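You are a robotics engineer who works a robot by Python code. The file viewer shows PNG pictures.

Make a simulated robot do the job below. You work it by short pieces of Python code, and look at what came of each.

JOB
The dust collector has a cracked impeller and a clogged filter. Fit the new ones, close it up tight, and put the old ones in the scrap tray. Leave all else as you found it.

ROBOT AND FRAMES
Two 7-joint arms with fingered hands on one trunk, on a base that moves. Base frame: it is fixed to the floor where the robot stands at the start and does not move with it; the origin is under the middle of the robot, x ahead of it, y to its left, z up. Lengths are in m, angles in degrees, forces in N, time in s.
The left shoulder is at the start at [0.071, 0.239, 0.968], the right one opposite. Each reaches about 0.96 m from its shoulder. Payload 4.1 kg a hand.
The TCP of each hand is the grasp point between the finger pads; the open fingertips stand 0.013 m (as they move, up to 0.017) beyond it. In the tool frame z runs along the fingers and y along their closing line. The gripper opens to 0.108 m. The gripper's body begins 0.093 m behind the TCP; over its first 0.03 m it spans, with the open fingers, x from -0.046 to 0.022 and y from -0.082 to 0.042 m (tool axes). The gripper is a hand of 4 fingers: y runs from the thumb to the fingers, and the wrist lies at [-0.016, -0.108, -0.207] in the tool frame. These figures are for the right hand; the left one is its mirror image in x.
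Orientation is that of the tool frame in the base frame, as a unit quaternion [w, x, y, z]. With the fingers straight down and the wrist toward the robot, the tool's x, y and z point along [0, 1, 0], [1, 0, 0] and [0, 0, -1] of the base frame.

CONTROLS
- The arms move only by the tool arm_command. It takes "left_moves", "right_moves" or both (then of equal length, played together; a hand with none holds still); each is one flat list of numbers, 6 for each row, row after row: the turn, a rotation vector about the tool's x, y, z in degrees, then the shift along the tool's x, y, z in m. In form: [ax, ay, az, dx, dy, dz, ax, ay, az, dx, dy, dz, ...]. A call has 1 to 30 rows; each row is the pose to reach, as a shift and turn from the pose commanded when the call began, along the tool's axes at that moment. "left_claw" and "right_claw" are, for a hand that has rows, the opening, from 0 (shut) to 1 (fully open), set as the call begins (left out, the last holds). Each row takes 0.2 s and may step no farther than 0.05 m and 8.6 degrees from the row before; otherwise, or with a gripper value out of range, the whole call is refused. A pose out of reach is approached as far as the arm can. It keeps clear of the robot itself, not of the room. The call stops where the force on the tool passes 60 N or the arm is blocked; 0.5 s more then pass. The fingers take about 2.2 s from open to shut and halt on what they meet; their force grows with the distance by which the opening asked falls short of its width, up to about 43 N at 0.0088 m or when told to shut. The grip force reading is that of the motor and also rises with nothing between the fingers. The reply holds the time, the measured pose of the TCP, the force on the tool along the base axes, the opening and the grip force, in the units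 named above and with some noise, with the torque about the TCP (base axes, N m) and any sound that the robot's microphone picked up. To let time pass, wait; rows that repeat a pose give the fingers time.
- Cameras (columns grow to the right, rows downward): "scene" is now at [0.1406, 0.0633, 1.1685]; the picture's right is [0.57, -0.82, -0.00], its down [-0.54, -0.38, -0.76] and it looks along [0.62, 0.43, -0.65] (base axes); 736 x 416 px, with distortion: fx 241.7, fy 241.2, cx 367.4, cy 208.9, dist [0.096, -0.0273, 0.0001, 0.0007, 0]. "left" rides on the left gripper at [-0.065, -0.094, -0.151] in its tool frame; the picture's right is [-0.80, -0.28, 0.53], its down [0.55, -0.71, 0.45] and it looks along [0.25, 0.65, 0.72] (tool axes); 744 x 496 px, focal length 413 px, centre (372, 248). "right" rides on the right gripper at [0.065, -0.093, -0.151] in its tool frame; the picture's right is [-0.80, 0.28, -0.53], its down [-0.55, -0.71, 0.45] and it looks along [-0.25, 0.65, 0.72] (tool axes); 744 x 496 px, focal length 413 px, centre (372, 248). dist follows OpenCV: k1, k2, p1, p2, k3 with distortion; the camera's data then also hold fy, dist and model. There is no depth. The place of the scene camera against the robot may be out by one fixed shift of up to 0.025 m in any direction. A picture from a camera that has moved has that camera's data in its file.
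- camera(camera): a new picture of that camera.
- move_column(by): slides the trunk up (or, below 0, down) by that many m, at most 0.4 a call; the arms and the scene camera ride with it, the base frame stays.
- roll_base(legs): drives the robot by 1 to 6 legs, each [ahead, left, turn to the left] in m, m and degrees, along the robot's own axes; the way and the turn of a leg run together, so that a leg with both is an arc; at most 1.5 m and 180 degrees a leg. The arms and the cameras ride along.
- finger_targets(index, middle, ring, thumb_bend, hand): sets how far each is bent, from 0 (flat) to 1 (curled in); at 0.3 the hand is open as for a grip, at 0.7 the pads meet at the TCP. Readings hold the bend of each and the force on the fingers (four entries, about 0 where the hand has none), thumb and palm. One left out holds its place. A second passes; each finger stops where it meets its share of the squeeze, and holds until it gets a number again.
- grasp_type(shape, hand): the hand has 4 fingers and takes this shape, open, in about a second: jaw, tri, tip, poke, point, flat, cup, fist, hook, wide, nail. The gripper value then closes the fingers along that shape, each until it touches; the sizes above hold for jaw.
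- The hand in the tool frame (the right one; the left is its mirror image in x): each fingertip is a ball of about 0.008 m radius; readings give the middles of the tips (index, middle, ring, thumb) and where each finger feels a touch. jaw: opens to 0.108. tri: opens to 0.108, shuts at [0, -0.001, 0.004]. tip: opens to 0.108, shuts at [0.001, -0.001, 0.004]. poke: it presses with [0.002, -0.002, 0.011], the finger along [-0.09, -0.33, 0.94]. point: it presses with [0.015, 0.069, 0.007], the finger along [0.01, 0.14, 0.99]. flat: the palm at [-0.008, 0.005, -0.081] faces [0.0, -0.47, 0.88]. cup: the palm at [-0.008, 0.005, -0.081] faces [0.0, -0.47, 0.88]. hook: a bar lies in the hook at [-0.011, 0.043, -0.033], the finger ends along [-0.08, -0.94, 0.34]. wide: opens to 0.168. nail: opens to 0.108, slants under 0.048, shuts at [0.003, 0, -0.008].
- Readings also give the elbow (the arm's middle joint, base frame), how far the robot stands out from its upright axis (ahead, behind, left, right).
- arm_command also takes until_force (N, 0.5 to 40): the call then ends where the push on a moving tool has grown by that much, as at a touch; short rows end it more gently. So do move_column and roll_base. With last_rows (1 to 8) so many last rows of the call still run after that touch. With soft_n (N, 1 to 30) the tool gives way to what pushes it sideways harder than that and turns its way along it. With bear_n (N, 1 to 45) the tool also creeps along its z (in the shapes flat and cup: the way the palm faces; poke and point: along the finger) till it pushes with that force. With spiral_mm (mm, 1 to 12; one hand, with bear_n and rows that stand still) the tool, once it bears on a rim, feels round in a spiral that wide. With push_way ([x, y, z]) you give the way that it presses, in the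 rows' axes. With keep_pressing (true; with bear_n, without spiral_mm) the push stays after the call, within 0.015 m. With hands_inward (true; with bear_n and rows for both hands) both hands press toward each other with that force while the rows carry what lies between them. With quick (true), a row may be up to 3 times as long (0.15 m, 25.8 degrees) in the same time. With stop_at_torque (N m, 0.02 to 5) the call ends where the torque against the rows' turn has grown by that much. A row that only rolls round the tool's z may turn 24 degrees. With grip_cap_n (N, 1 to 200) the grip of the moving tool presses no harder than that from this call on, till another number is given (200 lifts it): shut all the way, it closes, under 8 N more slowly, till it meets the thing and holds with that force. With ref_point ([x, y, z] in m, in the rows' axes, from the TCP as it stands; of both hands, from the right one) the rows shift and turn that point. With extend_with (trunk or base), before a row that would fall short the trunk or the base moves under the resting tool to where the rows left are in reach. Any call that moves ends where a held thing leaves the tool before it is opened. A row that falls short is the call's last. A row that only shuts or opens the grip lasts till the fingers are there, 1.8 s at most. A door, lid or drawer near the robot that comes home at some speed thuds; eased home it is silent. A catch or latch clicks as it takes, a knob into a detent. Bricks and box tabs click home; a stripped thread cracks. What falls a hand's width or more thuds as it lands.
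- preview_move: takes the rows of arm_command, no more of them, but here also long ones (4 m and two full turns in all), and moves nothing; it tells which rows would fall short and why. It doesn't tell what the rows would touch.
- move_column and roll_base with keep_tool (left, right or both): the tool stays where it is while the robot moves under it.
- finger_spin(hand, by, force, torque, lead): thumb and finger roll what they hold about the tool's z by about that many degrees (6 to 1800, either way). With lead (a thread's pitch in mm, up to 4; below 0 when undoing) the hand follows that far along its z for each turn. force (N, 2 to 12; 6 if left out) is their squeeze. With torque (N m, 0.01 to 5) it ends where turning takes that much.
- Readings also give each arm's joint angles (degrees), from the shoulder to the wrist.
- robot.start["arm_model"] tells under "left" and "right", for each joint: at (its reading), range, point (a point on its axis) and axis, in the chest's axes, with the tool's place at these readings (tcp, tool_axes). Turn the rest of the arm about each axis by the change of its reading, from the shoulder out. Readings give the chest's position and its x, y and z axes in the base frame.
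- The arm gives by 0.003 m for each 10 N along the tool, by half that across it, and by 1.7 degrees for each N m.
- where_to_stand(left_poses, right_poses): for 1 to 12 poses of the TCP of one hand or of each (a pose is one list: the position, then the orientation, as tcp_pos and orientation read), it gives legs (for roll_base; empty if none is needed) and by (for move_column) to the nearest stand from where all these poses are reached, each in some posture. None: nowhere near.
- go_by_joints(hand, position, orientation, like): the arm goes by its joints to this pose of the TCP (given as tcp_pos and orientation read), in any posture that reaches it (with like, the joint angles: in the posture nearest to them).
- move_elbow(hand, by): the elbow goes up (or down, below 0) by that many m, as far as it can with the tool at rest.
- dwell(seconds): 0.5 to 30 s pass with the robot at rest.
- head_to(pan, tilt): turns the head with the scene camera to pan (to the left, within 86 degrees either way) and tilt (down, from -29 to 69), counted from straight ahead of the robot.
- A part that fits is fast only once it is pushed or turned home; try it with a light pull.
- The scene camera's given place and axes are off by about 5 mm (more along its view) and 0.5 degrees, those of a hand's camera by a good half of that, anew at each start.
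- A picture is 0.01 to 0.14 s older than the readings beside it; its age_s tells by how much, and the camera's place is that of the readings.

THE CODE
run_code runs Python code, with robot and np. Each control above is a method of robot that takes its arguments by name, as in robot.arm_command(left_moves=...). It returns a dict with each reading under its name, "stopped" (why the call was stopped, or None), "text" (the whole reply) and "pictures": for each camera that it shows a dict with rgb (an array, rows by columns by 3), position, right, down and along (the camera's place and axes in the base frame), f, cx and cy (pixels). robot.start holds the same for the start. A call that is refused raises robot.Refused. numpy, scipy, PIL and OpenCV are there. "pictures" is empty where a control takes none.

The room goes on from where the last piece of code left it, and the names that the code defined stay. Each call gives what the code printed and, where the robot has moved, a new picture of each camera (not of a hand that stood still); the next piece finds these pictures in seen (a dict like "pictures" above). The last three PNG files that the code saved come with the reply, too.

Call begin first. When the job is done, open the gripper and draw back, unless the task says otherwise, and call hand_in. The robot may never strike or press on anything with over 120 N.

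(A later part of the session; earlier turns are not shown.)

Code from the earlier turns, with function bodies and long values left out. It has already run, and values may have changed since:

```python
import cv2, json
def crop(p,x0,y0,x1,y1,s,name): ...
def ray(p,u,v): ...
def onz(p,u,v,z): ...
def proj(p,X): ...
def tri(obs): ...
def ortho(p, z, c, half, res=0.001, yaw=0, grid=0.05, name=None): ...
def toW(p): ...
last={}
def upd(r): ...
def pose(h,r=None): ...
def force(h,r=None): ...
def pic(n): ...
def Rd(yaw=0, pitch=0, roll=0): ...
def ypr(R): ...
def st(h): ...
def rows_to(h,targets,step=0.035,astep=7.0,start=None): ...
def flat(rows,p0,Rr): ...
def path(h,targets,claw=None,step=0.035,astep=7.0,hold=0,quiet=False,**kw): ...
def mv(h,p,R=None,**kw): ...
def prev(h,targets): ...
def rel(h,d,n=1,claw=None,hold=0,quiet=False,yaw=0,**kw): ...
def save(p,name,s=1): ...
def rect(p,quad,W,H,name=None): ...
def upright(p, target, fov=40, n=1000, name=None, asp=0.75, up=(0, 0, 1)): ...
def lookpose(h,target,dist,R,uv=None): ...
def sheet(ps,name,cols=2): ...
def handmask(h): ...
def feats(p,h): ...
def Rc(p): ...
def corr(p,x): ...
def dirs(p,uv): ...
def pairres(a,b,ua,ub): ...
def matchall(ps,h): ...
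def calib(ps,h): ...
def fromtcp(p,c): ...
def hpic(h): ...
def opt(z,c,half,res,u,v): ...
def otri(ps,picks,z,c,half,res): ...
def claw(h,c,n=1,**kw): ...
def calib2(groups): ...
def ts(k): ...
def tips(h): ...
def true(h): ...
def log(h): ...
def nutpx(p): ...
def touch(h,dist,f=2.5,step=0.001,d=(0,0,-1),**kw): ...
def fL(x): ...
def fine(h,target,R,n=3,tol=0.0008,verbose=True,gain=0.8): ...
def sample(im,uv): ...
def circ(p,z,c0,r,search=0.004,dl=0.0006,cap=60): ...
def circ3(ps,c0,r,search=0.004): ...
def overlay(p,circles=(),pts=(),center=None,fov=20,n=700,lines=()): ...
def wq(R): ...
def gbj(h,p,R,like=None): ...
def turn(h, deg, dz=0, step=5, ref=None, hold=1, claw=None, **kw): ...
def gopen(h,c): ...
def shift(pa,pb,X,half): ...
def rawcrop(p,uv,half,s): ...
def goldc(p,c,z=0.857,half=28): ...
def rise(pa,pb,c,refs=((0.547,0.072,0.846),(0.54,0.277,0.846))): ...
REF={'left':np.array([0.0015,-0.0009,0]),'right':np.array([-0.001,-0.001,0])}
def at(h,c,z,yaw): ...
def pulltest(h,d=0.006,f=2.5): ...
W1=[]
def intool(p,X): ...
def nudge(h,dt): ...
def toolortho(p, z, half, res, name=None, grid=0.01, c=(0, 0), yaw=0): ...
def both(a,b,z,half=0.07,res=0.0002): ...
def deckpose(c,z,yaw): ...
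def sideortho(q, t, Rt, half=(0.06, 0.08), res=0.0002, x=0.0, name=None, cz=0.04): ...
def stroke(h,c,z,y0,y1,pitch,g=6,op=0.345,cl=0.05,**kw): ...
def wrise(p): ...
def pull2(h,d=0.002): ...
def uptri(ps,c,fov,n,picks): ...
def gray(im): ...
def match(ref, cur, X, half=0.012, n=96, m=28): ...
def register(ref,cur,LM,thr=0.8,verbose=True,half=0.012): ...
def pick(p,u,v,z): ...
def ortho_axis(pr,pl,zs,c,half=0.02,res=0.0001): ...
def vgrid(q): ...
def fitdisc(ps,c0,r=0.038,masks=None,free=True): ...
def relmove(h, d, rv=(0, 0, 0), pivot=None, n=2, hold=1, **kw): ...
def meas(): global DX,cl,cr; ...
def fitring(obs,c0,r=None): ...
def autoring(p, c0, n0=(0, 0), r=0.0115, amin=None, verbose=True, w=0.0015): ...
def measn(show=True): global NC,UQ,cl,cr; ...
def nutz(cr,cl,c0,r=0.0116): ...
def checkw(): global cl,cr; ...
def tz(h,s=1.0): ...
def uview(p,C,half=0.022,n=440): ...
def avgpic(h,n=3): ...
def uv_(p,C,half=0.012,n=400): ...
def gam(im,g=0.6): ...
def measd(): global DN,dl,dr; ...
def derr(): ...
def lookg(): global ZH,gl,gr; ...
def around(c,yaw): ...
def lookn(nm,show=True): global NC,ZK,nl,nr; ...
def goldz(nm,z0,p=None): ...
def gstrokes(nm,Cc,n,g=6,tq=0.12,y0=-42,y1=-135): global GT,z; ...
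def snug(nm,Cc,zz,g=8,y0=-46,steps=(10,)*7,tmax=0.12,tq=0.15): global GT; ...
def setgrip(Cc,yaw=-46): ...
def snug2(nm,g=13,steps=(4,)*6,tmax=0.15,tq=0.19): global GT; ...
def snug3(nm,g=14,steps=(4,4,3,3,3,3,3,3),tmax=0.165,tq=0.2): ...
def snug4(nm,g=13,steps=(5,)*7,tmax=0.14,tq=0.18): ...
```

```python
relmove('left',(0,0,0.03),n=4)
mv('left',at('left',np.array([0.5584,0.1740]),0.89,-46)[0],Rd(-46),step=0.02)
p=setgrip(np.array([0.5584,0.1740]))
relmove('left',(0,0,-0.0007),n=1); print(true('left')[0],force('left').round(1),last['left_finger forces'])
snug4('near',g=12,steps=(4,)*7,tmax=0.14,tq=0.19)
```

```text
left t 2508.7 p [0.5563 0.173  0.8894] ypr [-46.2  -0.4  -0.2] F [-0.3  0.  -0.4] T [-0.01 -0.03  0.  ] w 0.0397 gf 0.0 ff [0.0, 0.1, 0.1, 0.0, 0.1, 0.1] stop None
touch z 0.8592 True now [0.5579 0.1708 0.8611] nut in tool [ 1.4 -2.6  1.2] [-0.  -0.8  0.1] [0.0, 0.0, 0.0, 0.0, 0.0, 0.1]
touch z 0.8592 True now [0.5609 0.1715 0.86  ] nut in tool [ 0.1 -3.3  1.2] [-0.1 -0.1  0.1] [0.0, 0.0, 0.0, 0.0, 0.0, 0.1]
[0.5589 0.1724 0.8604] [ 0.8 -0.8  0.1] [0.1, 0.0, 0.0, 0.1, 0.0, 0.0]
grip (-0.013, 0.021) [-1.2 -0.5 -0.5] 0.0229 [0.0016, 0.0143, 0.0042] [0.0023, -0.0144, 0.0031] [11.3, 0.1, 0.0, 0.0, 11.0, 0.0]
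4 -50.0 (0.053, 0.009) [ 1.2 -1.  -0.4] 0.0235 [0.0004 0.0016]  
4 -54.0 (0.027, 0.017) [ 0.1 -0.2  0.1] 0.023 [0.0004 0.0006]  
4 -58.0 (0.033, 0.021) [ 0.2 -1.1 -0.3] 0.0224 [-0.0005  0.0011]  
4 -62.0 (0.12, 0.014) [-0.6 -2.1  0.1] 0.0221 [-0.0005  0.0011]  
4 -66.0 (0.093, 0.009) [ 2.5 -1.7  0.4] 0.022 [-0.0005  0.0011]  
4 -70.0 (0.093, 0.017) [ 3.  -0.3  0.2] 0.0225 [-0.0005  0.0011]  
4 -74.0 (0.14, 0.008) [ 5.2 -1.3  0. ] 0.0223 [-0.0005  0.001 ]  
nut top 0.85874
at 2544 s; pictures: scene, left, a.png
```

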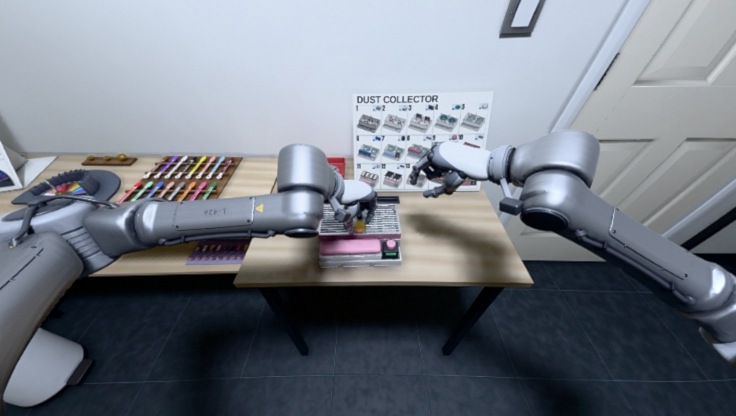

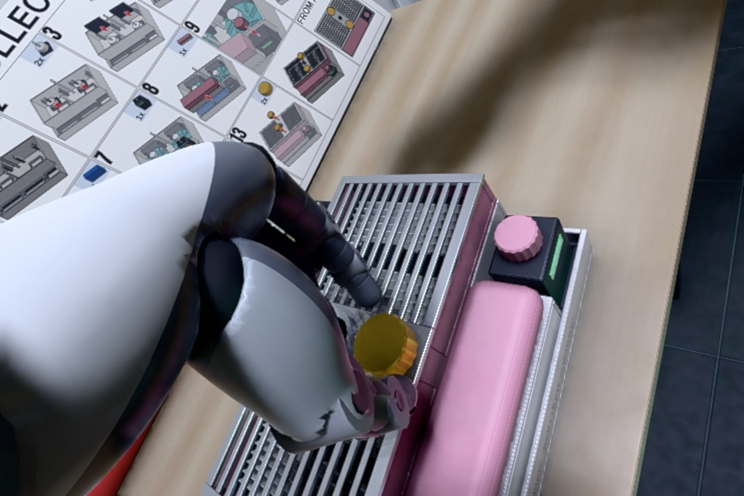

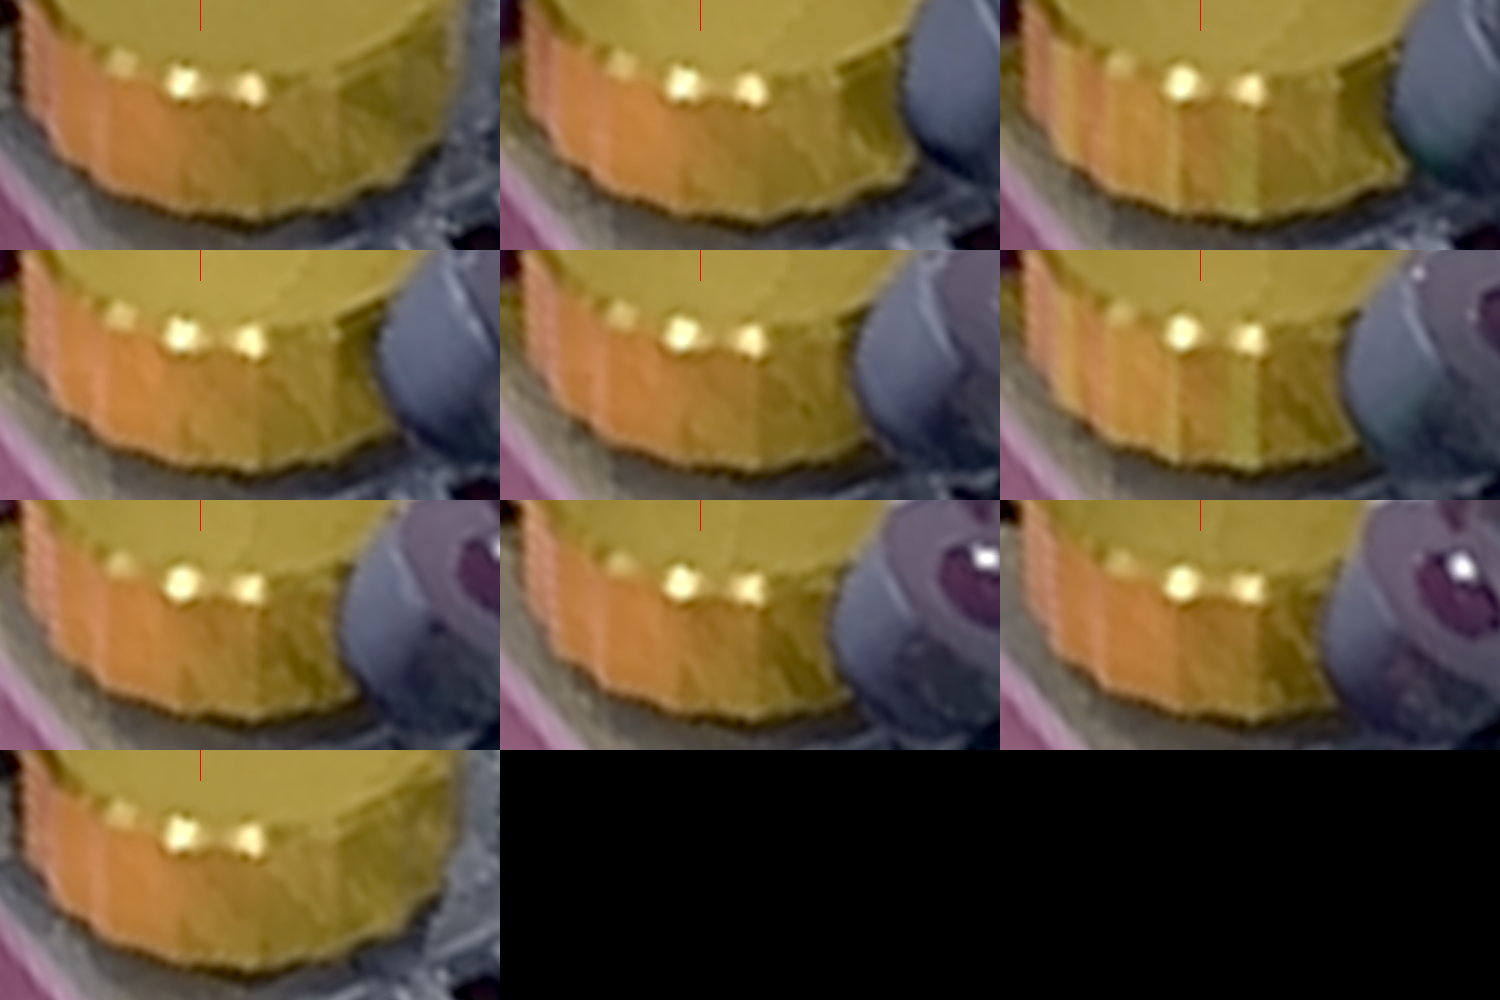

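```python
relmove('left',(0,0,0.06),n=6)
path('left',[((0.58,0.28,0.97),Rd(-55,10)),((0.60,0.40,1.0),Rd(-60,10))],step=0.025,astep=5)
FA=avgpic('right'); FB=avgpic('left')
q=W1[0]; mv('right',q['ttrue']+[0,-0.02,0.02],q['Rtrue'],step=0.02,astep=5,quiet=True); FC_=fine('right',q['ttrue'],q['Rtrue'],n=2)
sheet([upright(FA,(0.585,0.175,0.82),45,900)['rgb'],upright(FB,(0.585,0.175,0.82),42,900)['rgb']],'a.png')
sheet([upright(q,(0.585,0.175,0.83),55,900)['rgb'],upright(FC_,(0.585,0.175,0.83),55,900)['rgb']],'b.png')
sheet([upright(FA,(0.905,0.351,0.77),20,900)['rgb'],upright(FC_,(0.905,0.351,0.77),24,900)['rgb']],'c.png')
```

```text
left t 2548.6 p [0.5994 0.3988 0.9994] ypr [-59.9  10.1   0.3] F [ 0.4 -0.6 -0.3] T [-0.02 -0.    0.  ] w 0.0385 gf 0.1 ff [0.0, 0.0, 0.0, 0.1, 0.1, 0.1] stop None
right true [0.5888 0.0921 0.937 ] err mm [-1.6 -1.8 -0.7] ypr [25.   9.9 -0.1] F [ 0.1 -0.1  0.3] it 2
at 2553 s; pictures: scene, right, left, a.png, b.png, c.png
```

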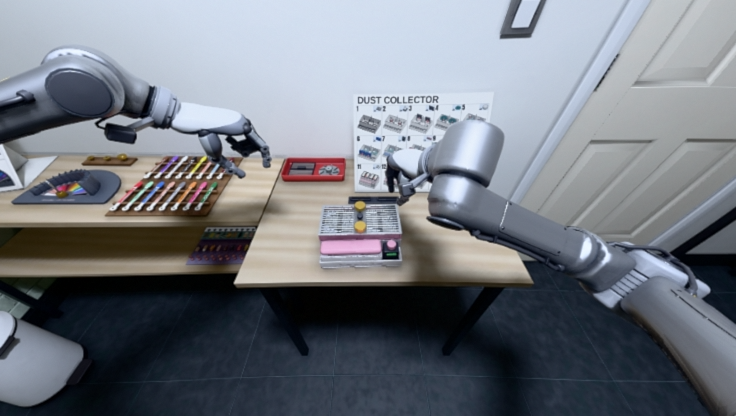

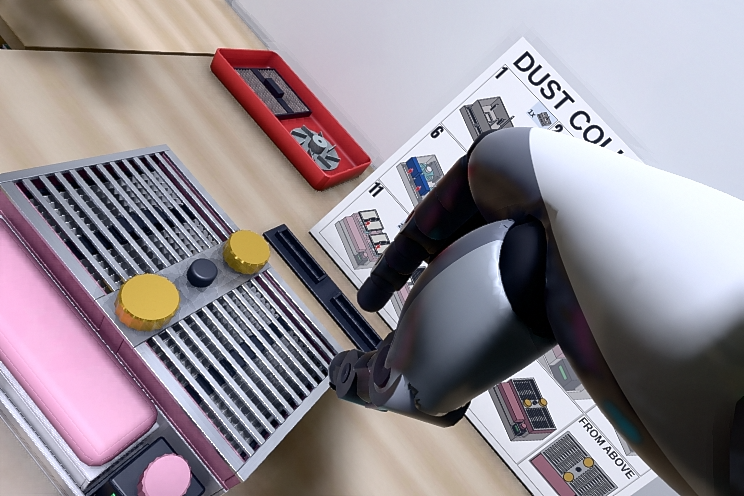

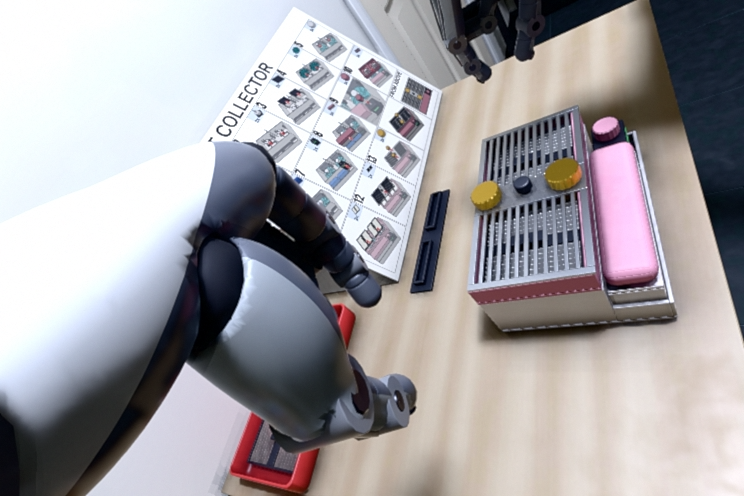

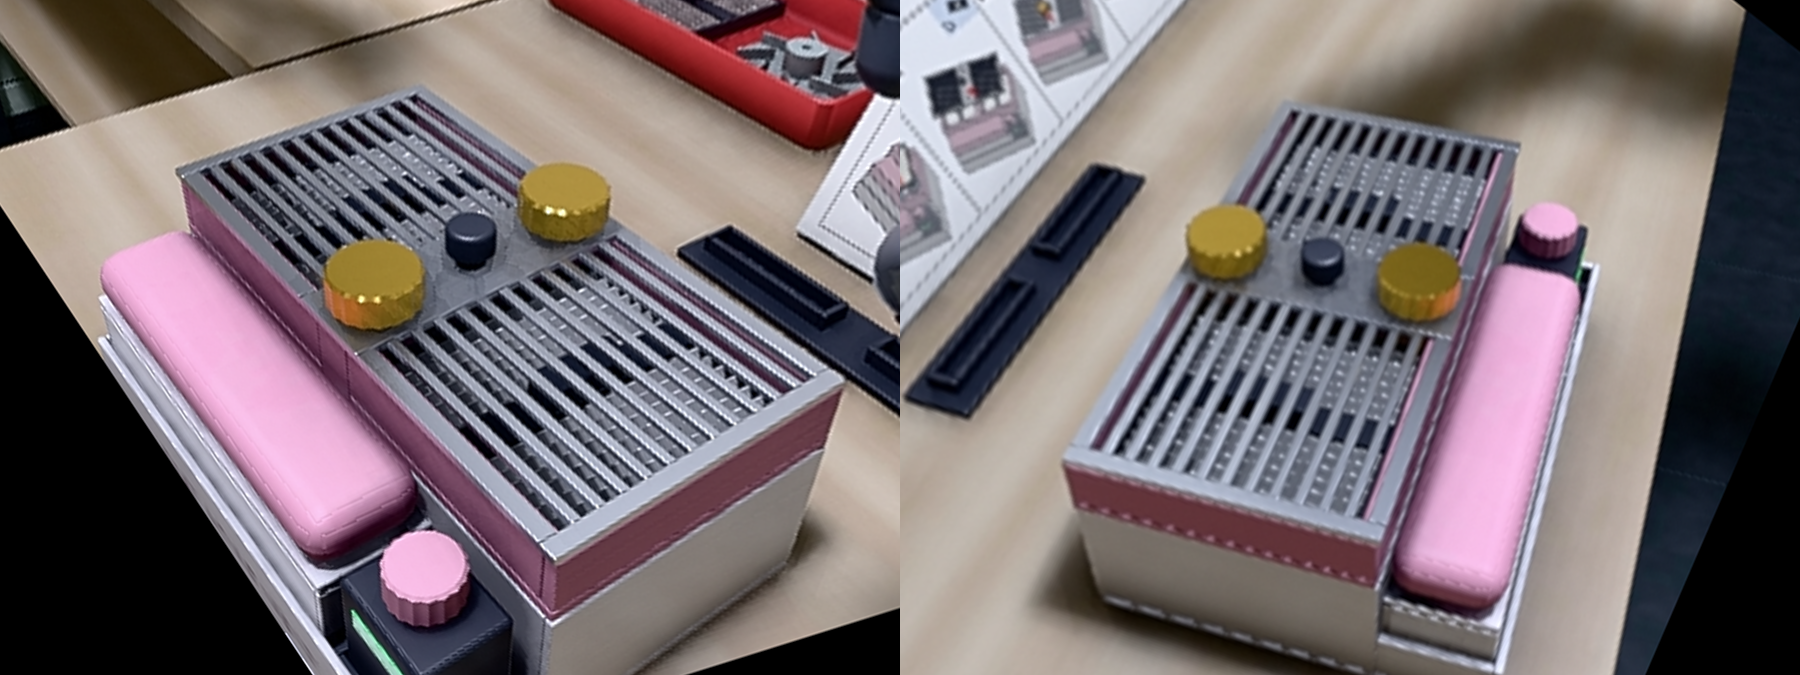

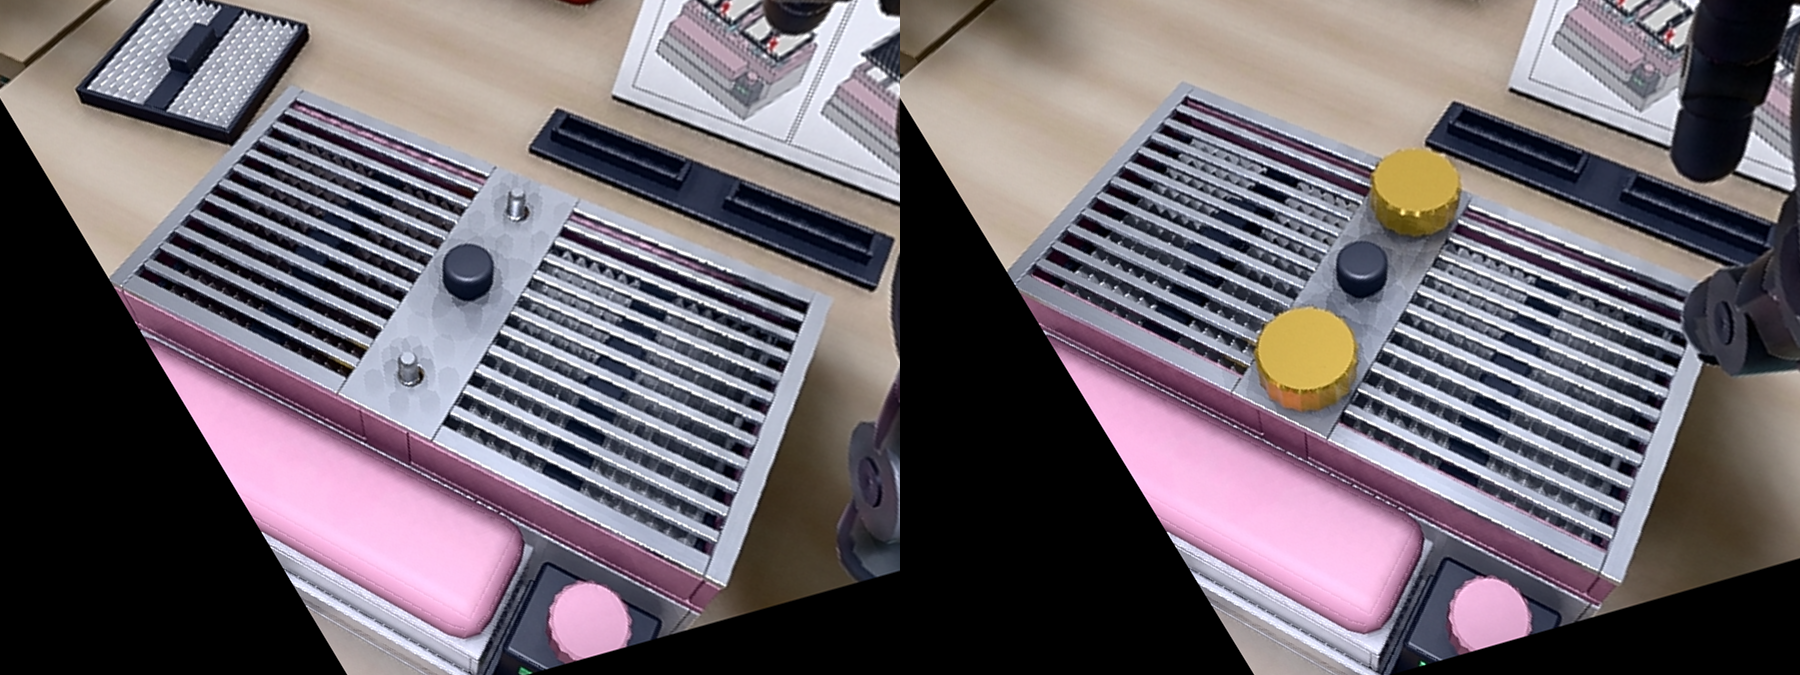

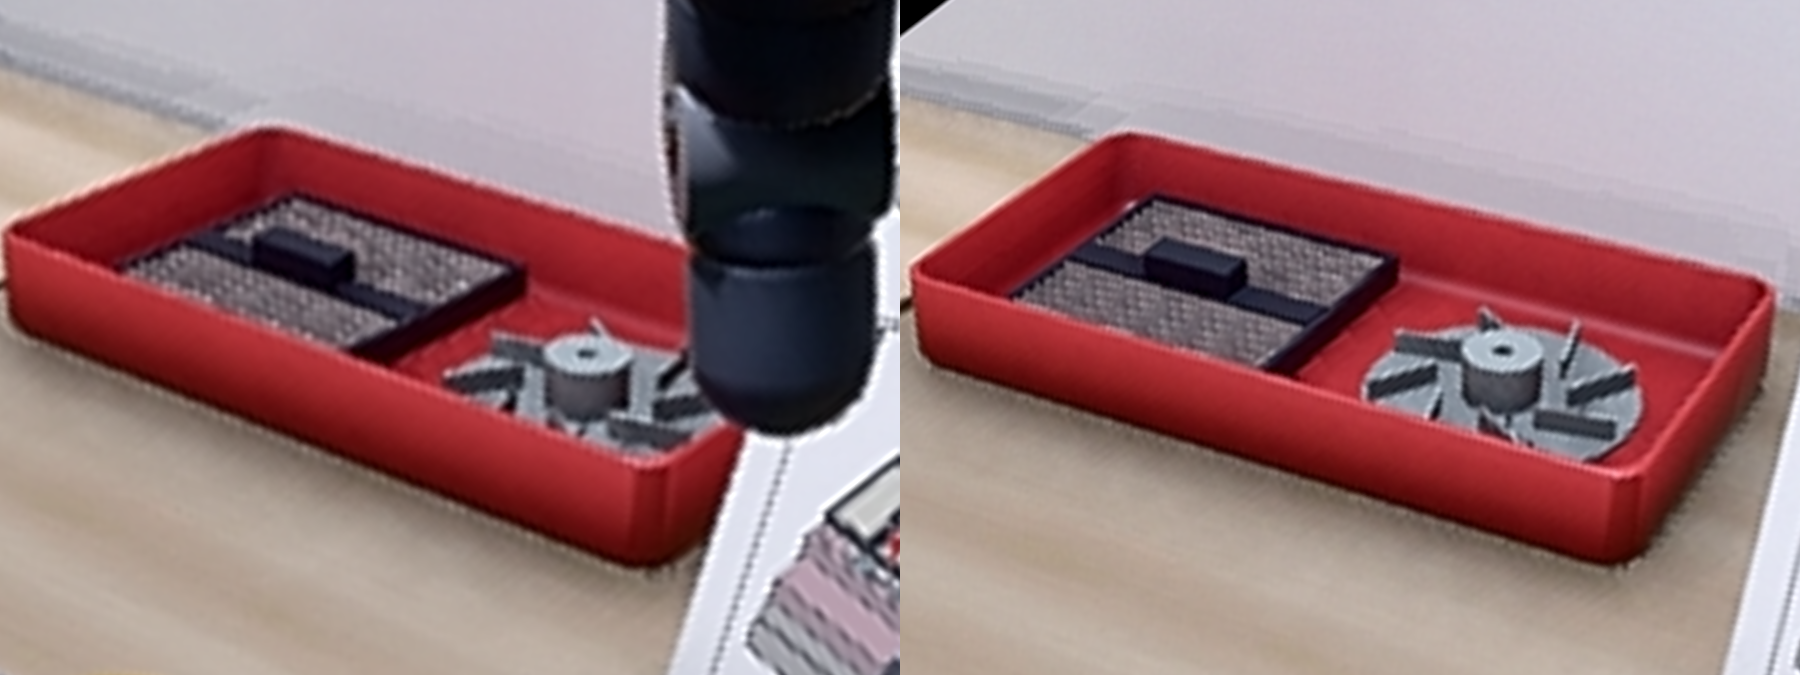

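```python
path('right',[((0.57,0.0,1.0),Rd(35,10)),((0.54,-0.16,1.03),Rd(45,5))],step=0.025,astep=5)
mv('left',(0.55,0.47,1.05),Rd(-55,5),step=0.025,astep=5)
gopen('right',1.0); gopen('left',1.0); st('right'); st('left')
upd(robot.dwell(seconds=2)); s=pic('scene')
s0=toW(robot.start['pictures']['scene'])
sheet([upright(s0,(0.70,0.15,0.77),60,900)['rgb'],upright(s,(0.70,0.15,0.77),60,900)['rgb']],'a.png')
save(np.hstack([ortho(q,0.765,(0.72,0.15),(0.30,0.45),0.001,grid=0.1) for q in (s0,s)]),'b.png')
```

```text
right t 2556.2 p [ 0.538  -0.159   1.0288] ypr [45.3  5.   0.1] F [-0.9  0.1 -0.1] T [-0.02 -0.   -0.01] w 0.0228 gf 0.1 ff [0.1, 0.0, 0.0, 0.0, 0.0, 0.1] stop None
left t 2557.7 p [0.5484 0.471  1.0502] ypr [-55.1   5.2   0.1] F [ 0.6  0.5 -0.1] T [ 0.01  0.02 -0.02] w 0.0385 gf 0.0 ff [0.0, 0.0, 0.1, 0.0, 0.0, 0.1] stop None
right t 2565.0 p [ 0.538  -0.1588  1.0289] ypr [45.3  5.   0.1] F [ 0.3 -0.8 -1. ] T [-0.   -0.01  0.  ] w 0.1039 gf 0.1 ff [0.0, 0.0, 0.0, 0.0, 0.1, 0.0] stop None
left t 2565.0 p [0.5489 0.4711 1.0502] ypr [-55.2   5.    0.1] F [-0.2 -0.4  0. ] T [-0.01  0.01  0.02] w 0.1014 gf 0.1 ff [0.0, 0.0, 0.0, 0.0, 0.0, 0.0] stop None
at 2567 s; pictures: scene, right, left, a.png, b.png
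```

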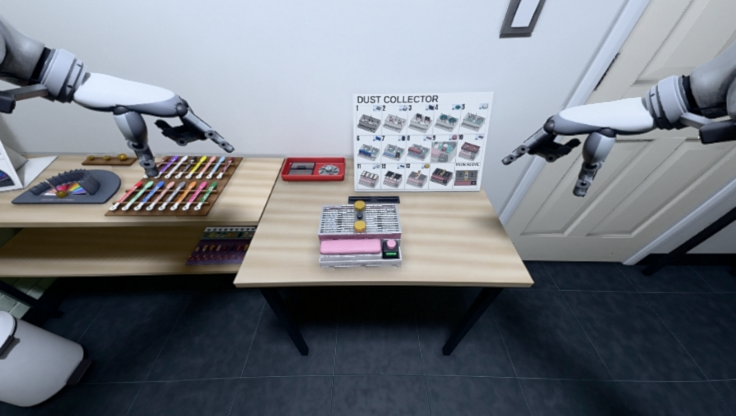

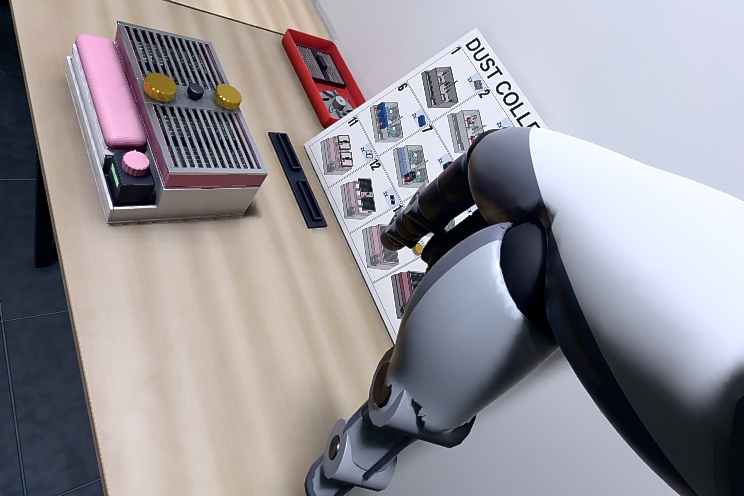

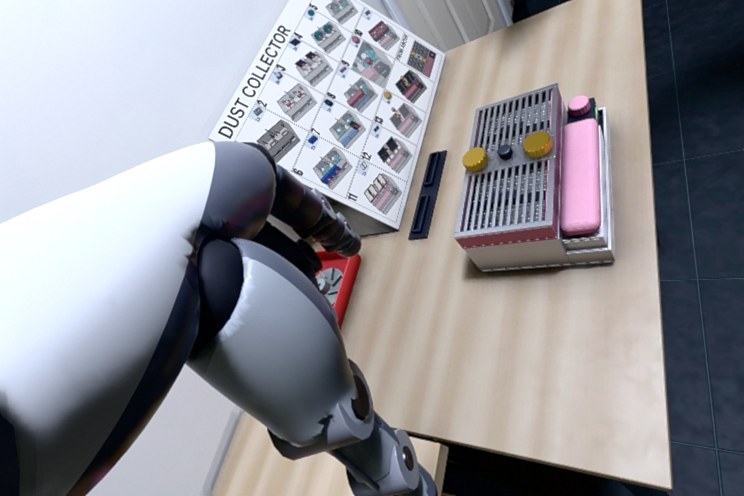

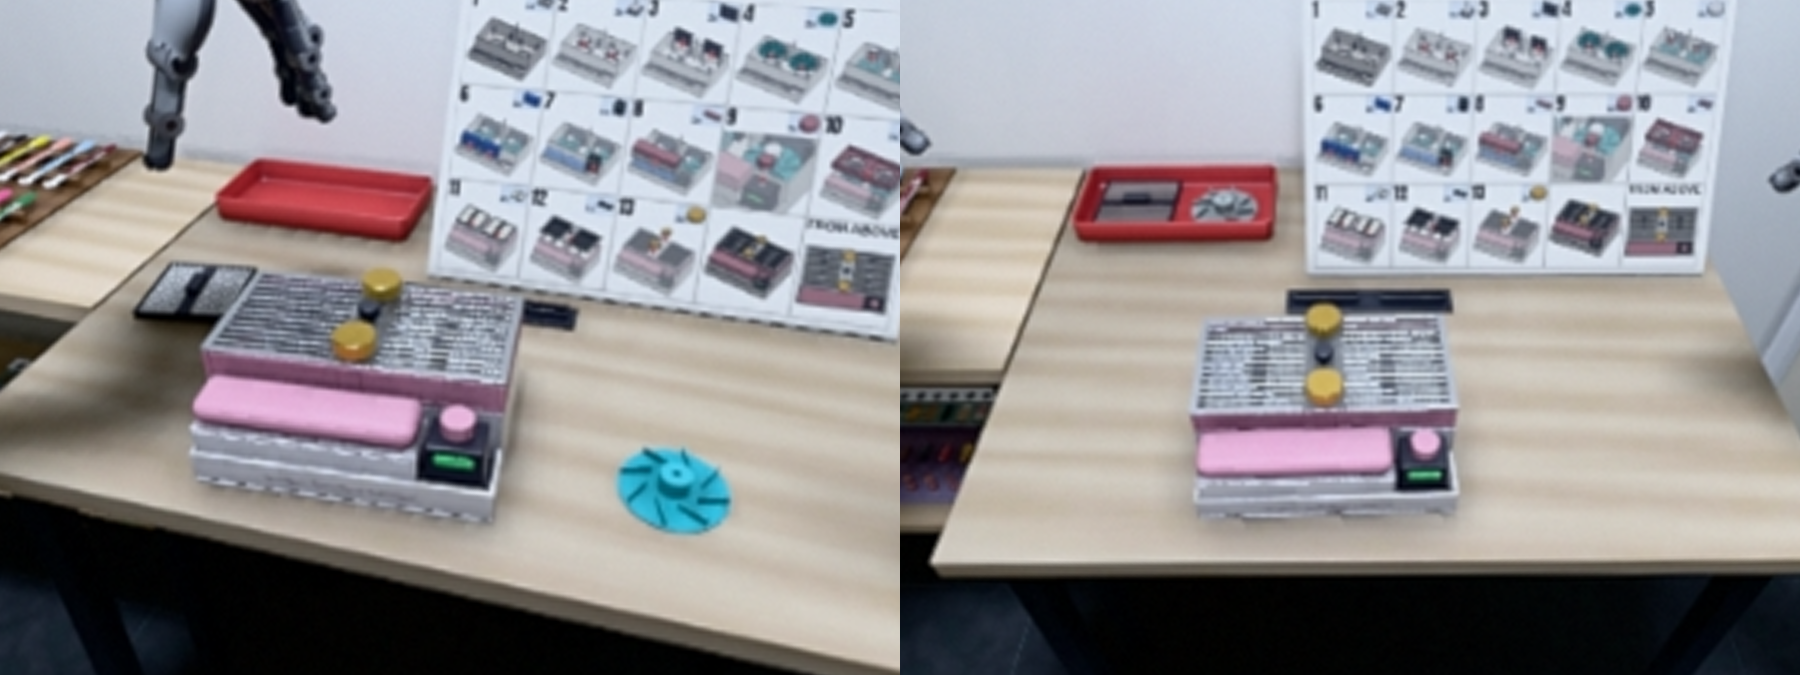

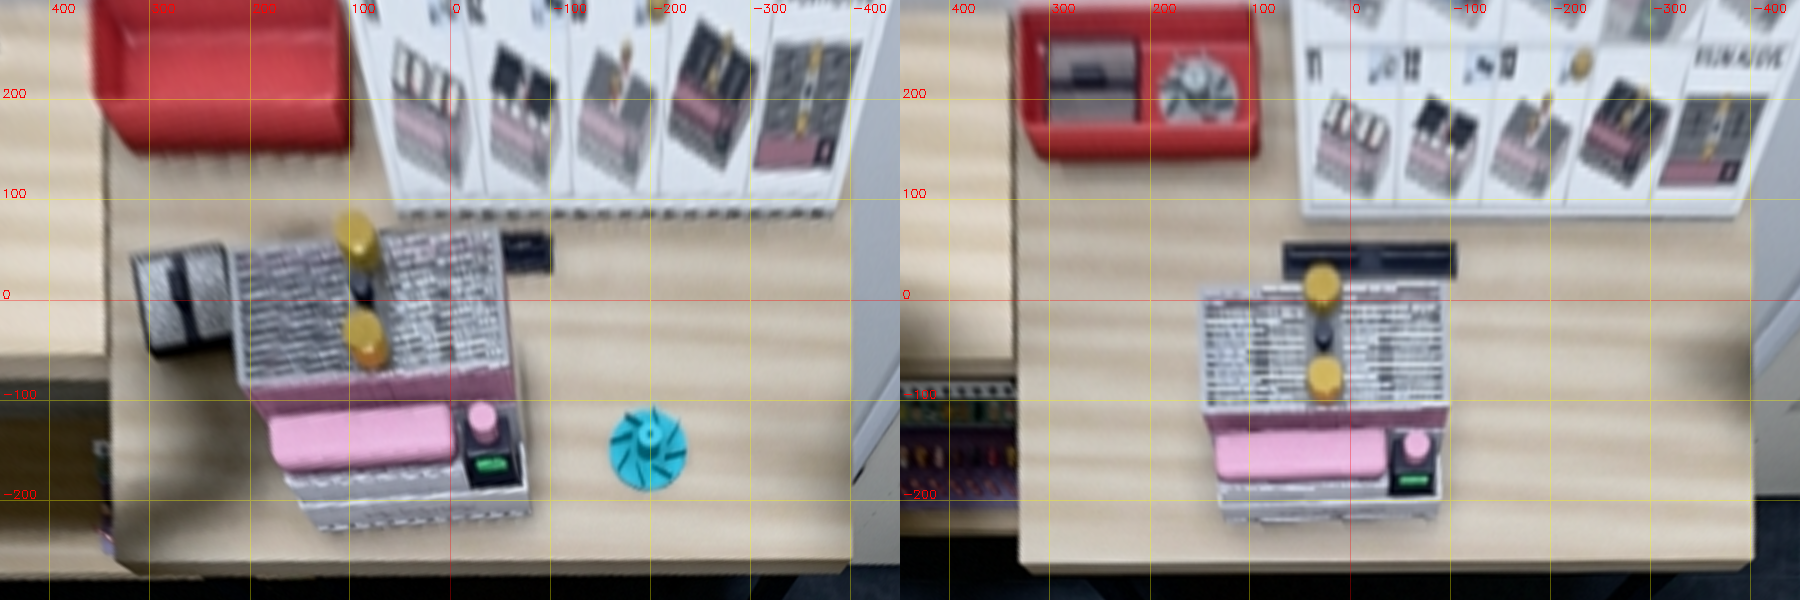

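```python
r = robot.camera(camera="scene")
print(r["text"][:1500])
from PIL import Image
im = Image.fromarray(r["pictures"]["scene"]["rgb"])
im = im.resize((im.width*2, im.height*2), Image.LANCZOS)
im.save("final_scene.png")
```

```text
taken
at 2569 s; pictures: final_scene.png
```

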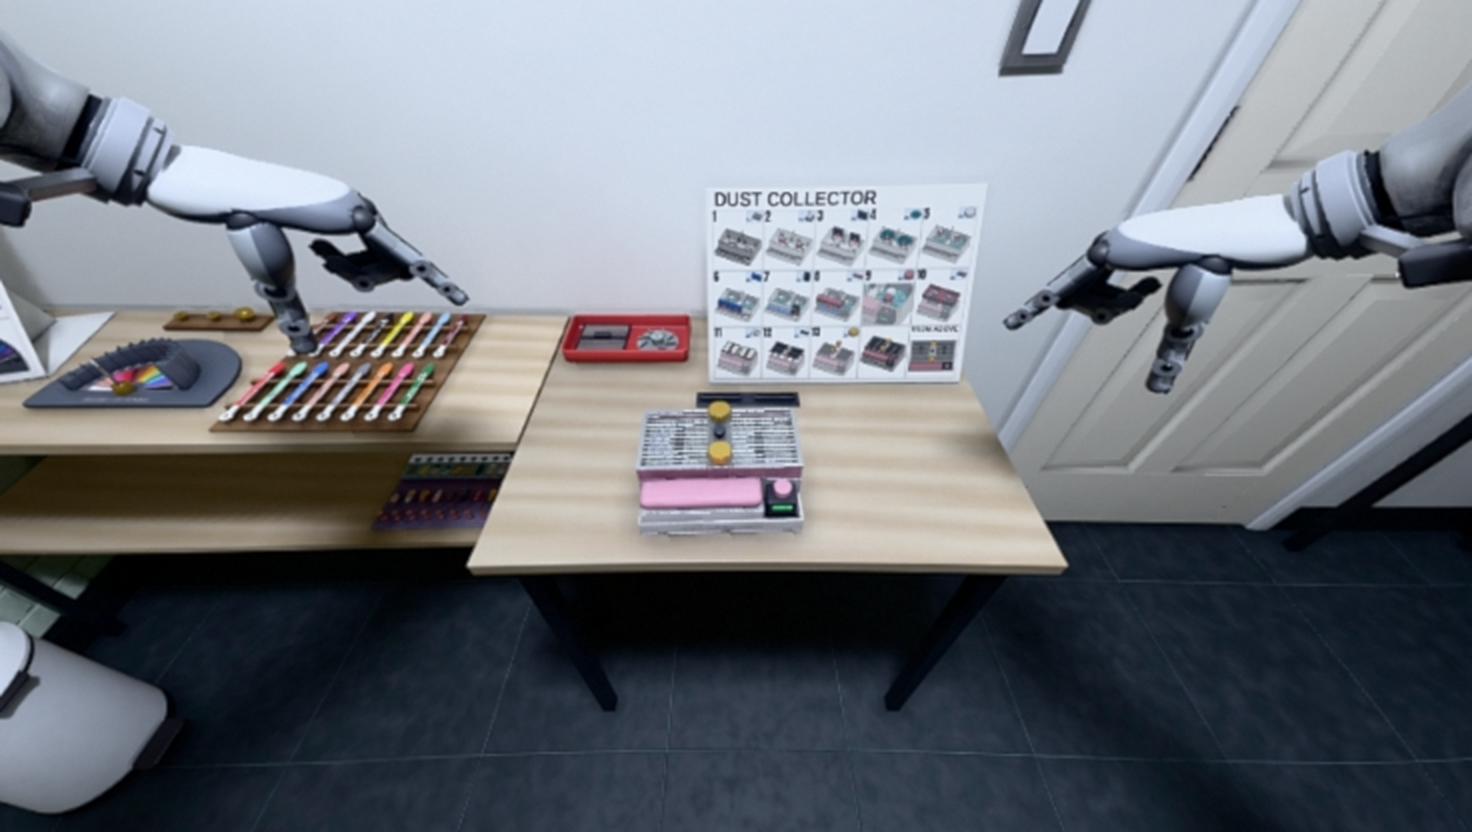

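Request:
hand_in()

```text
Handed in.
```

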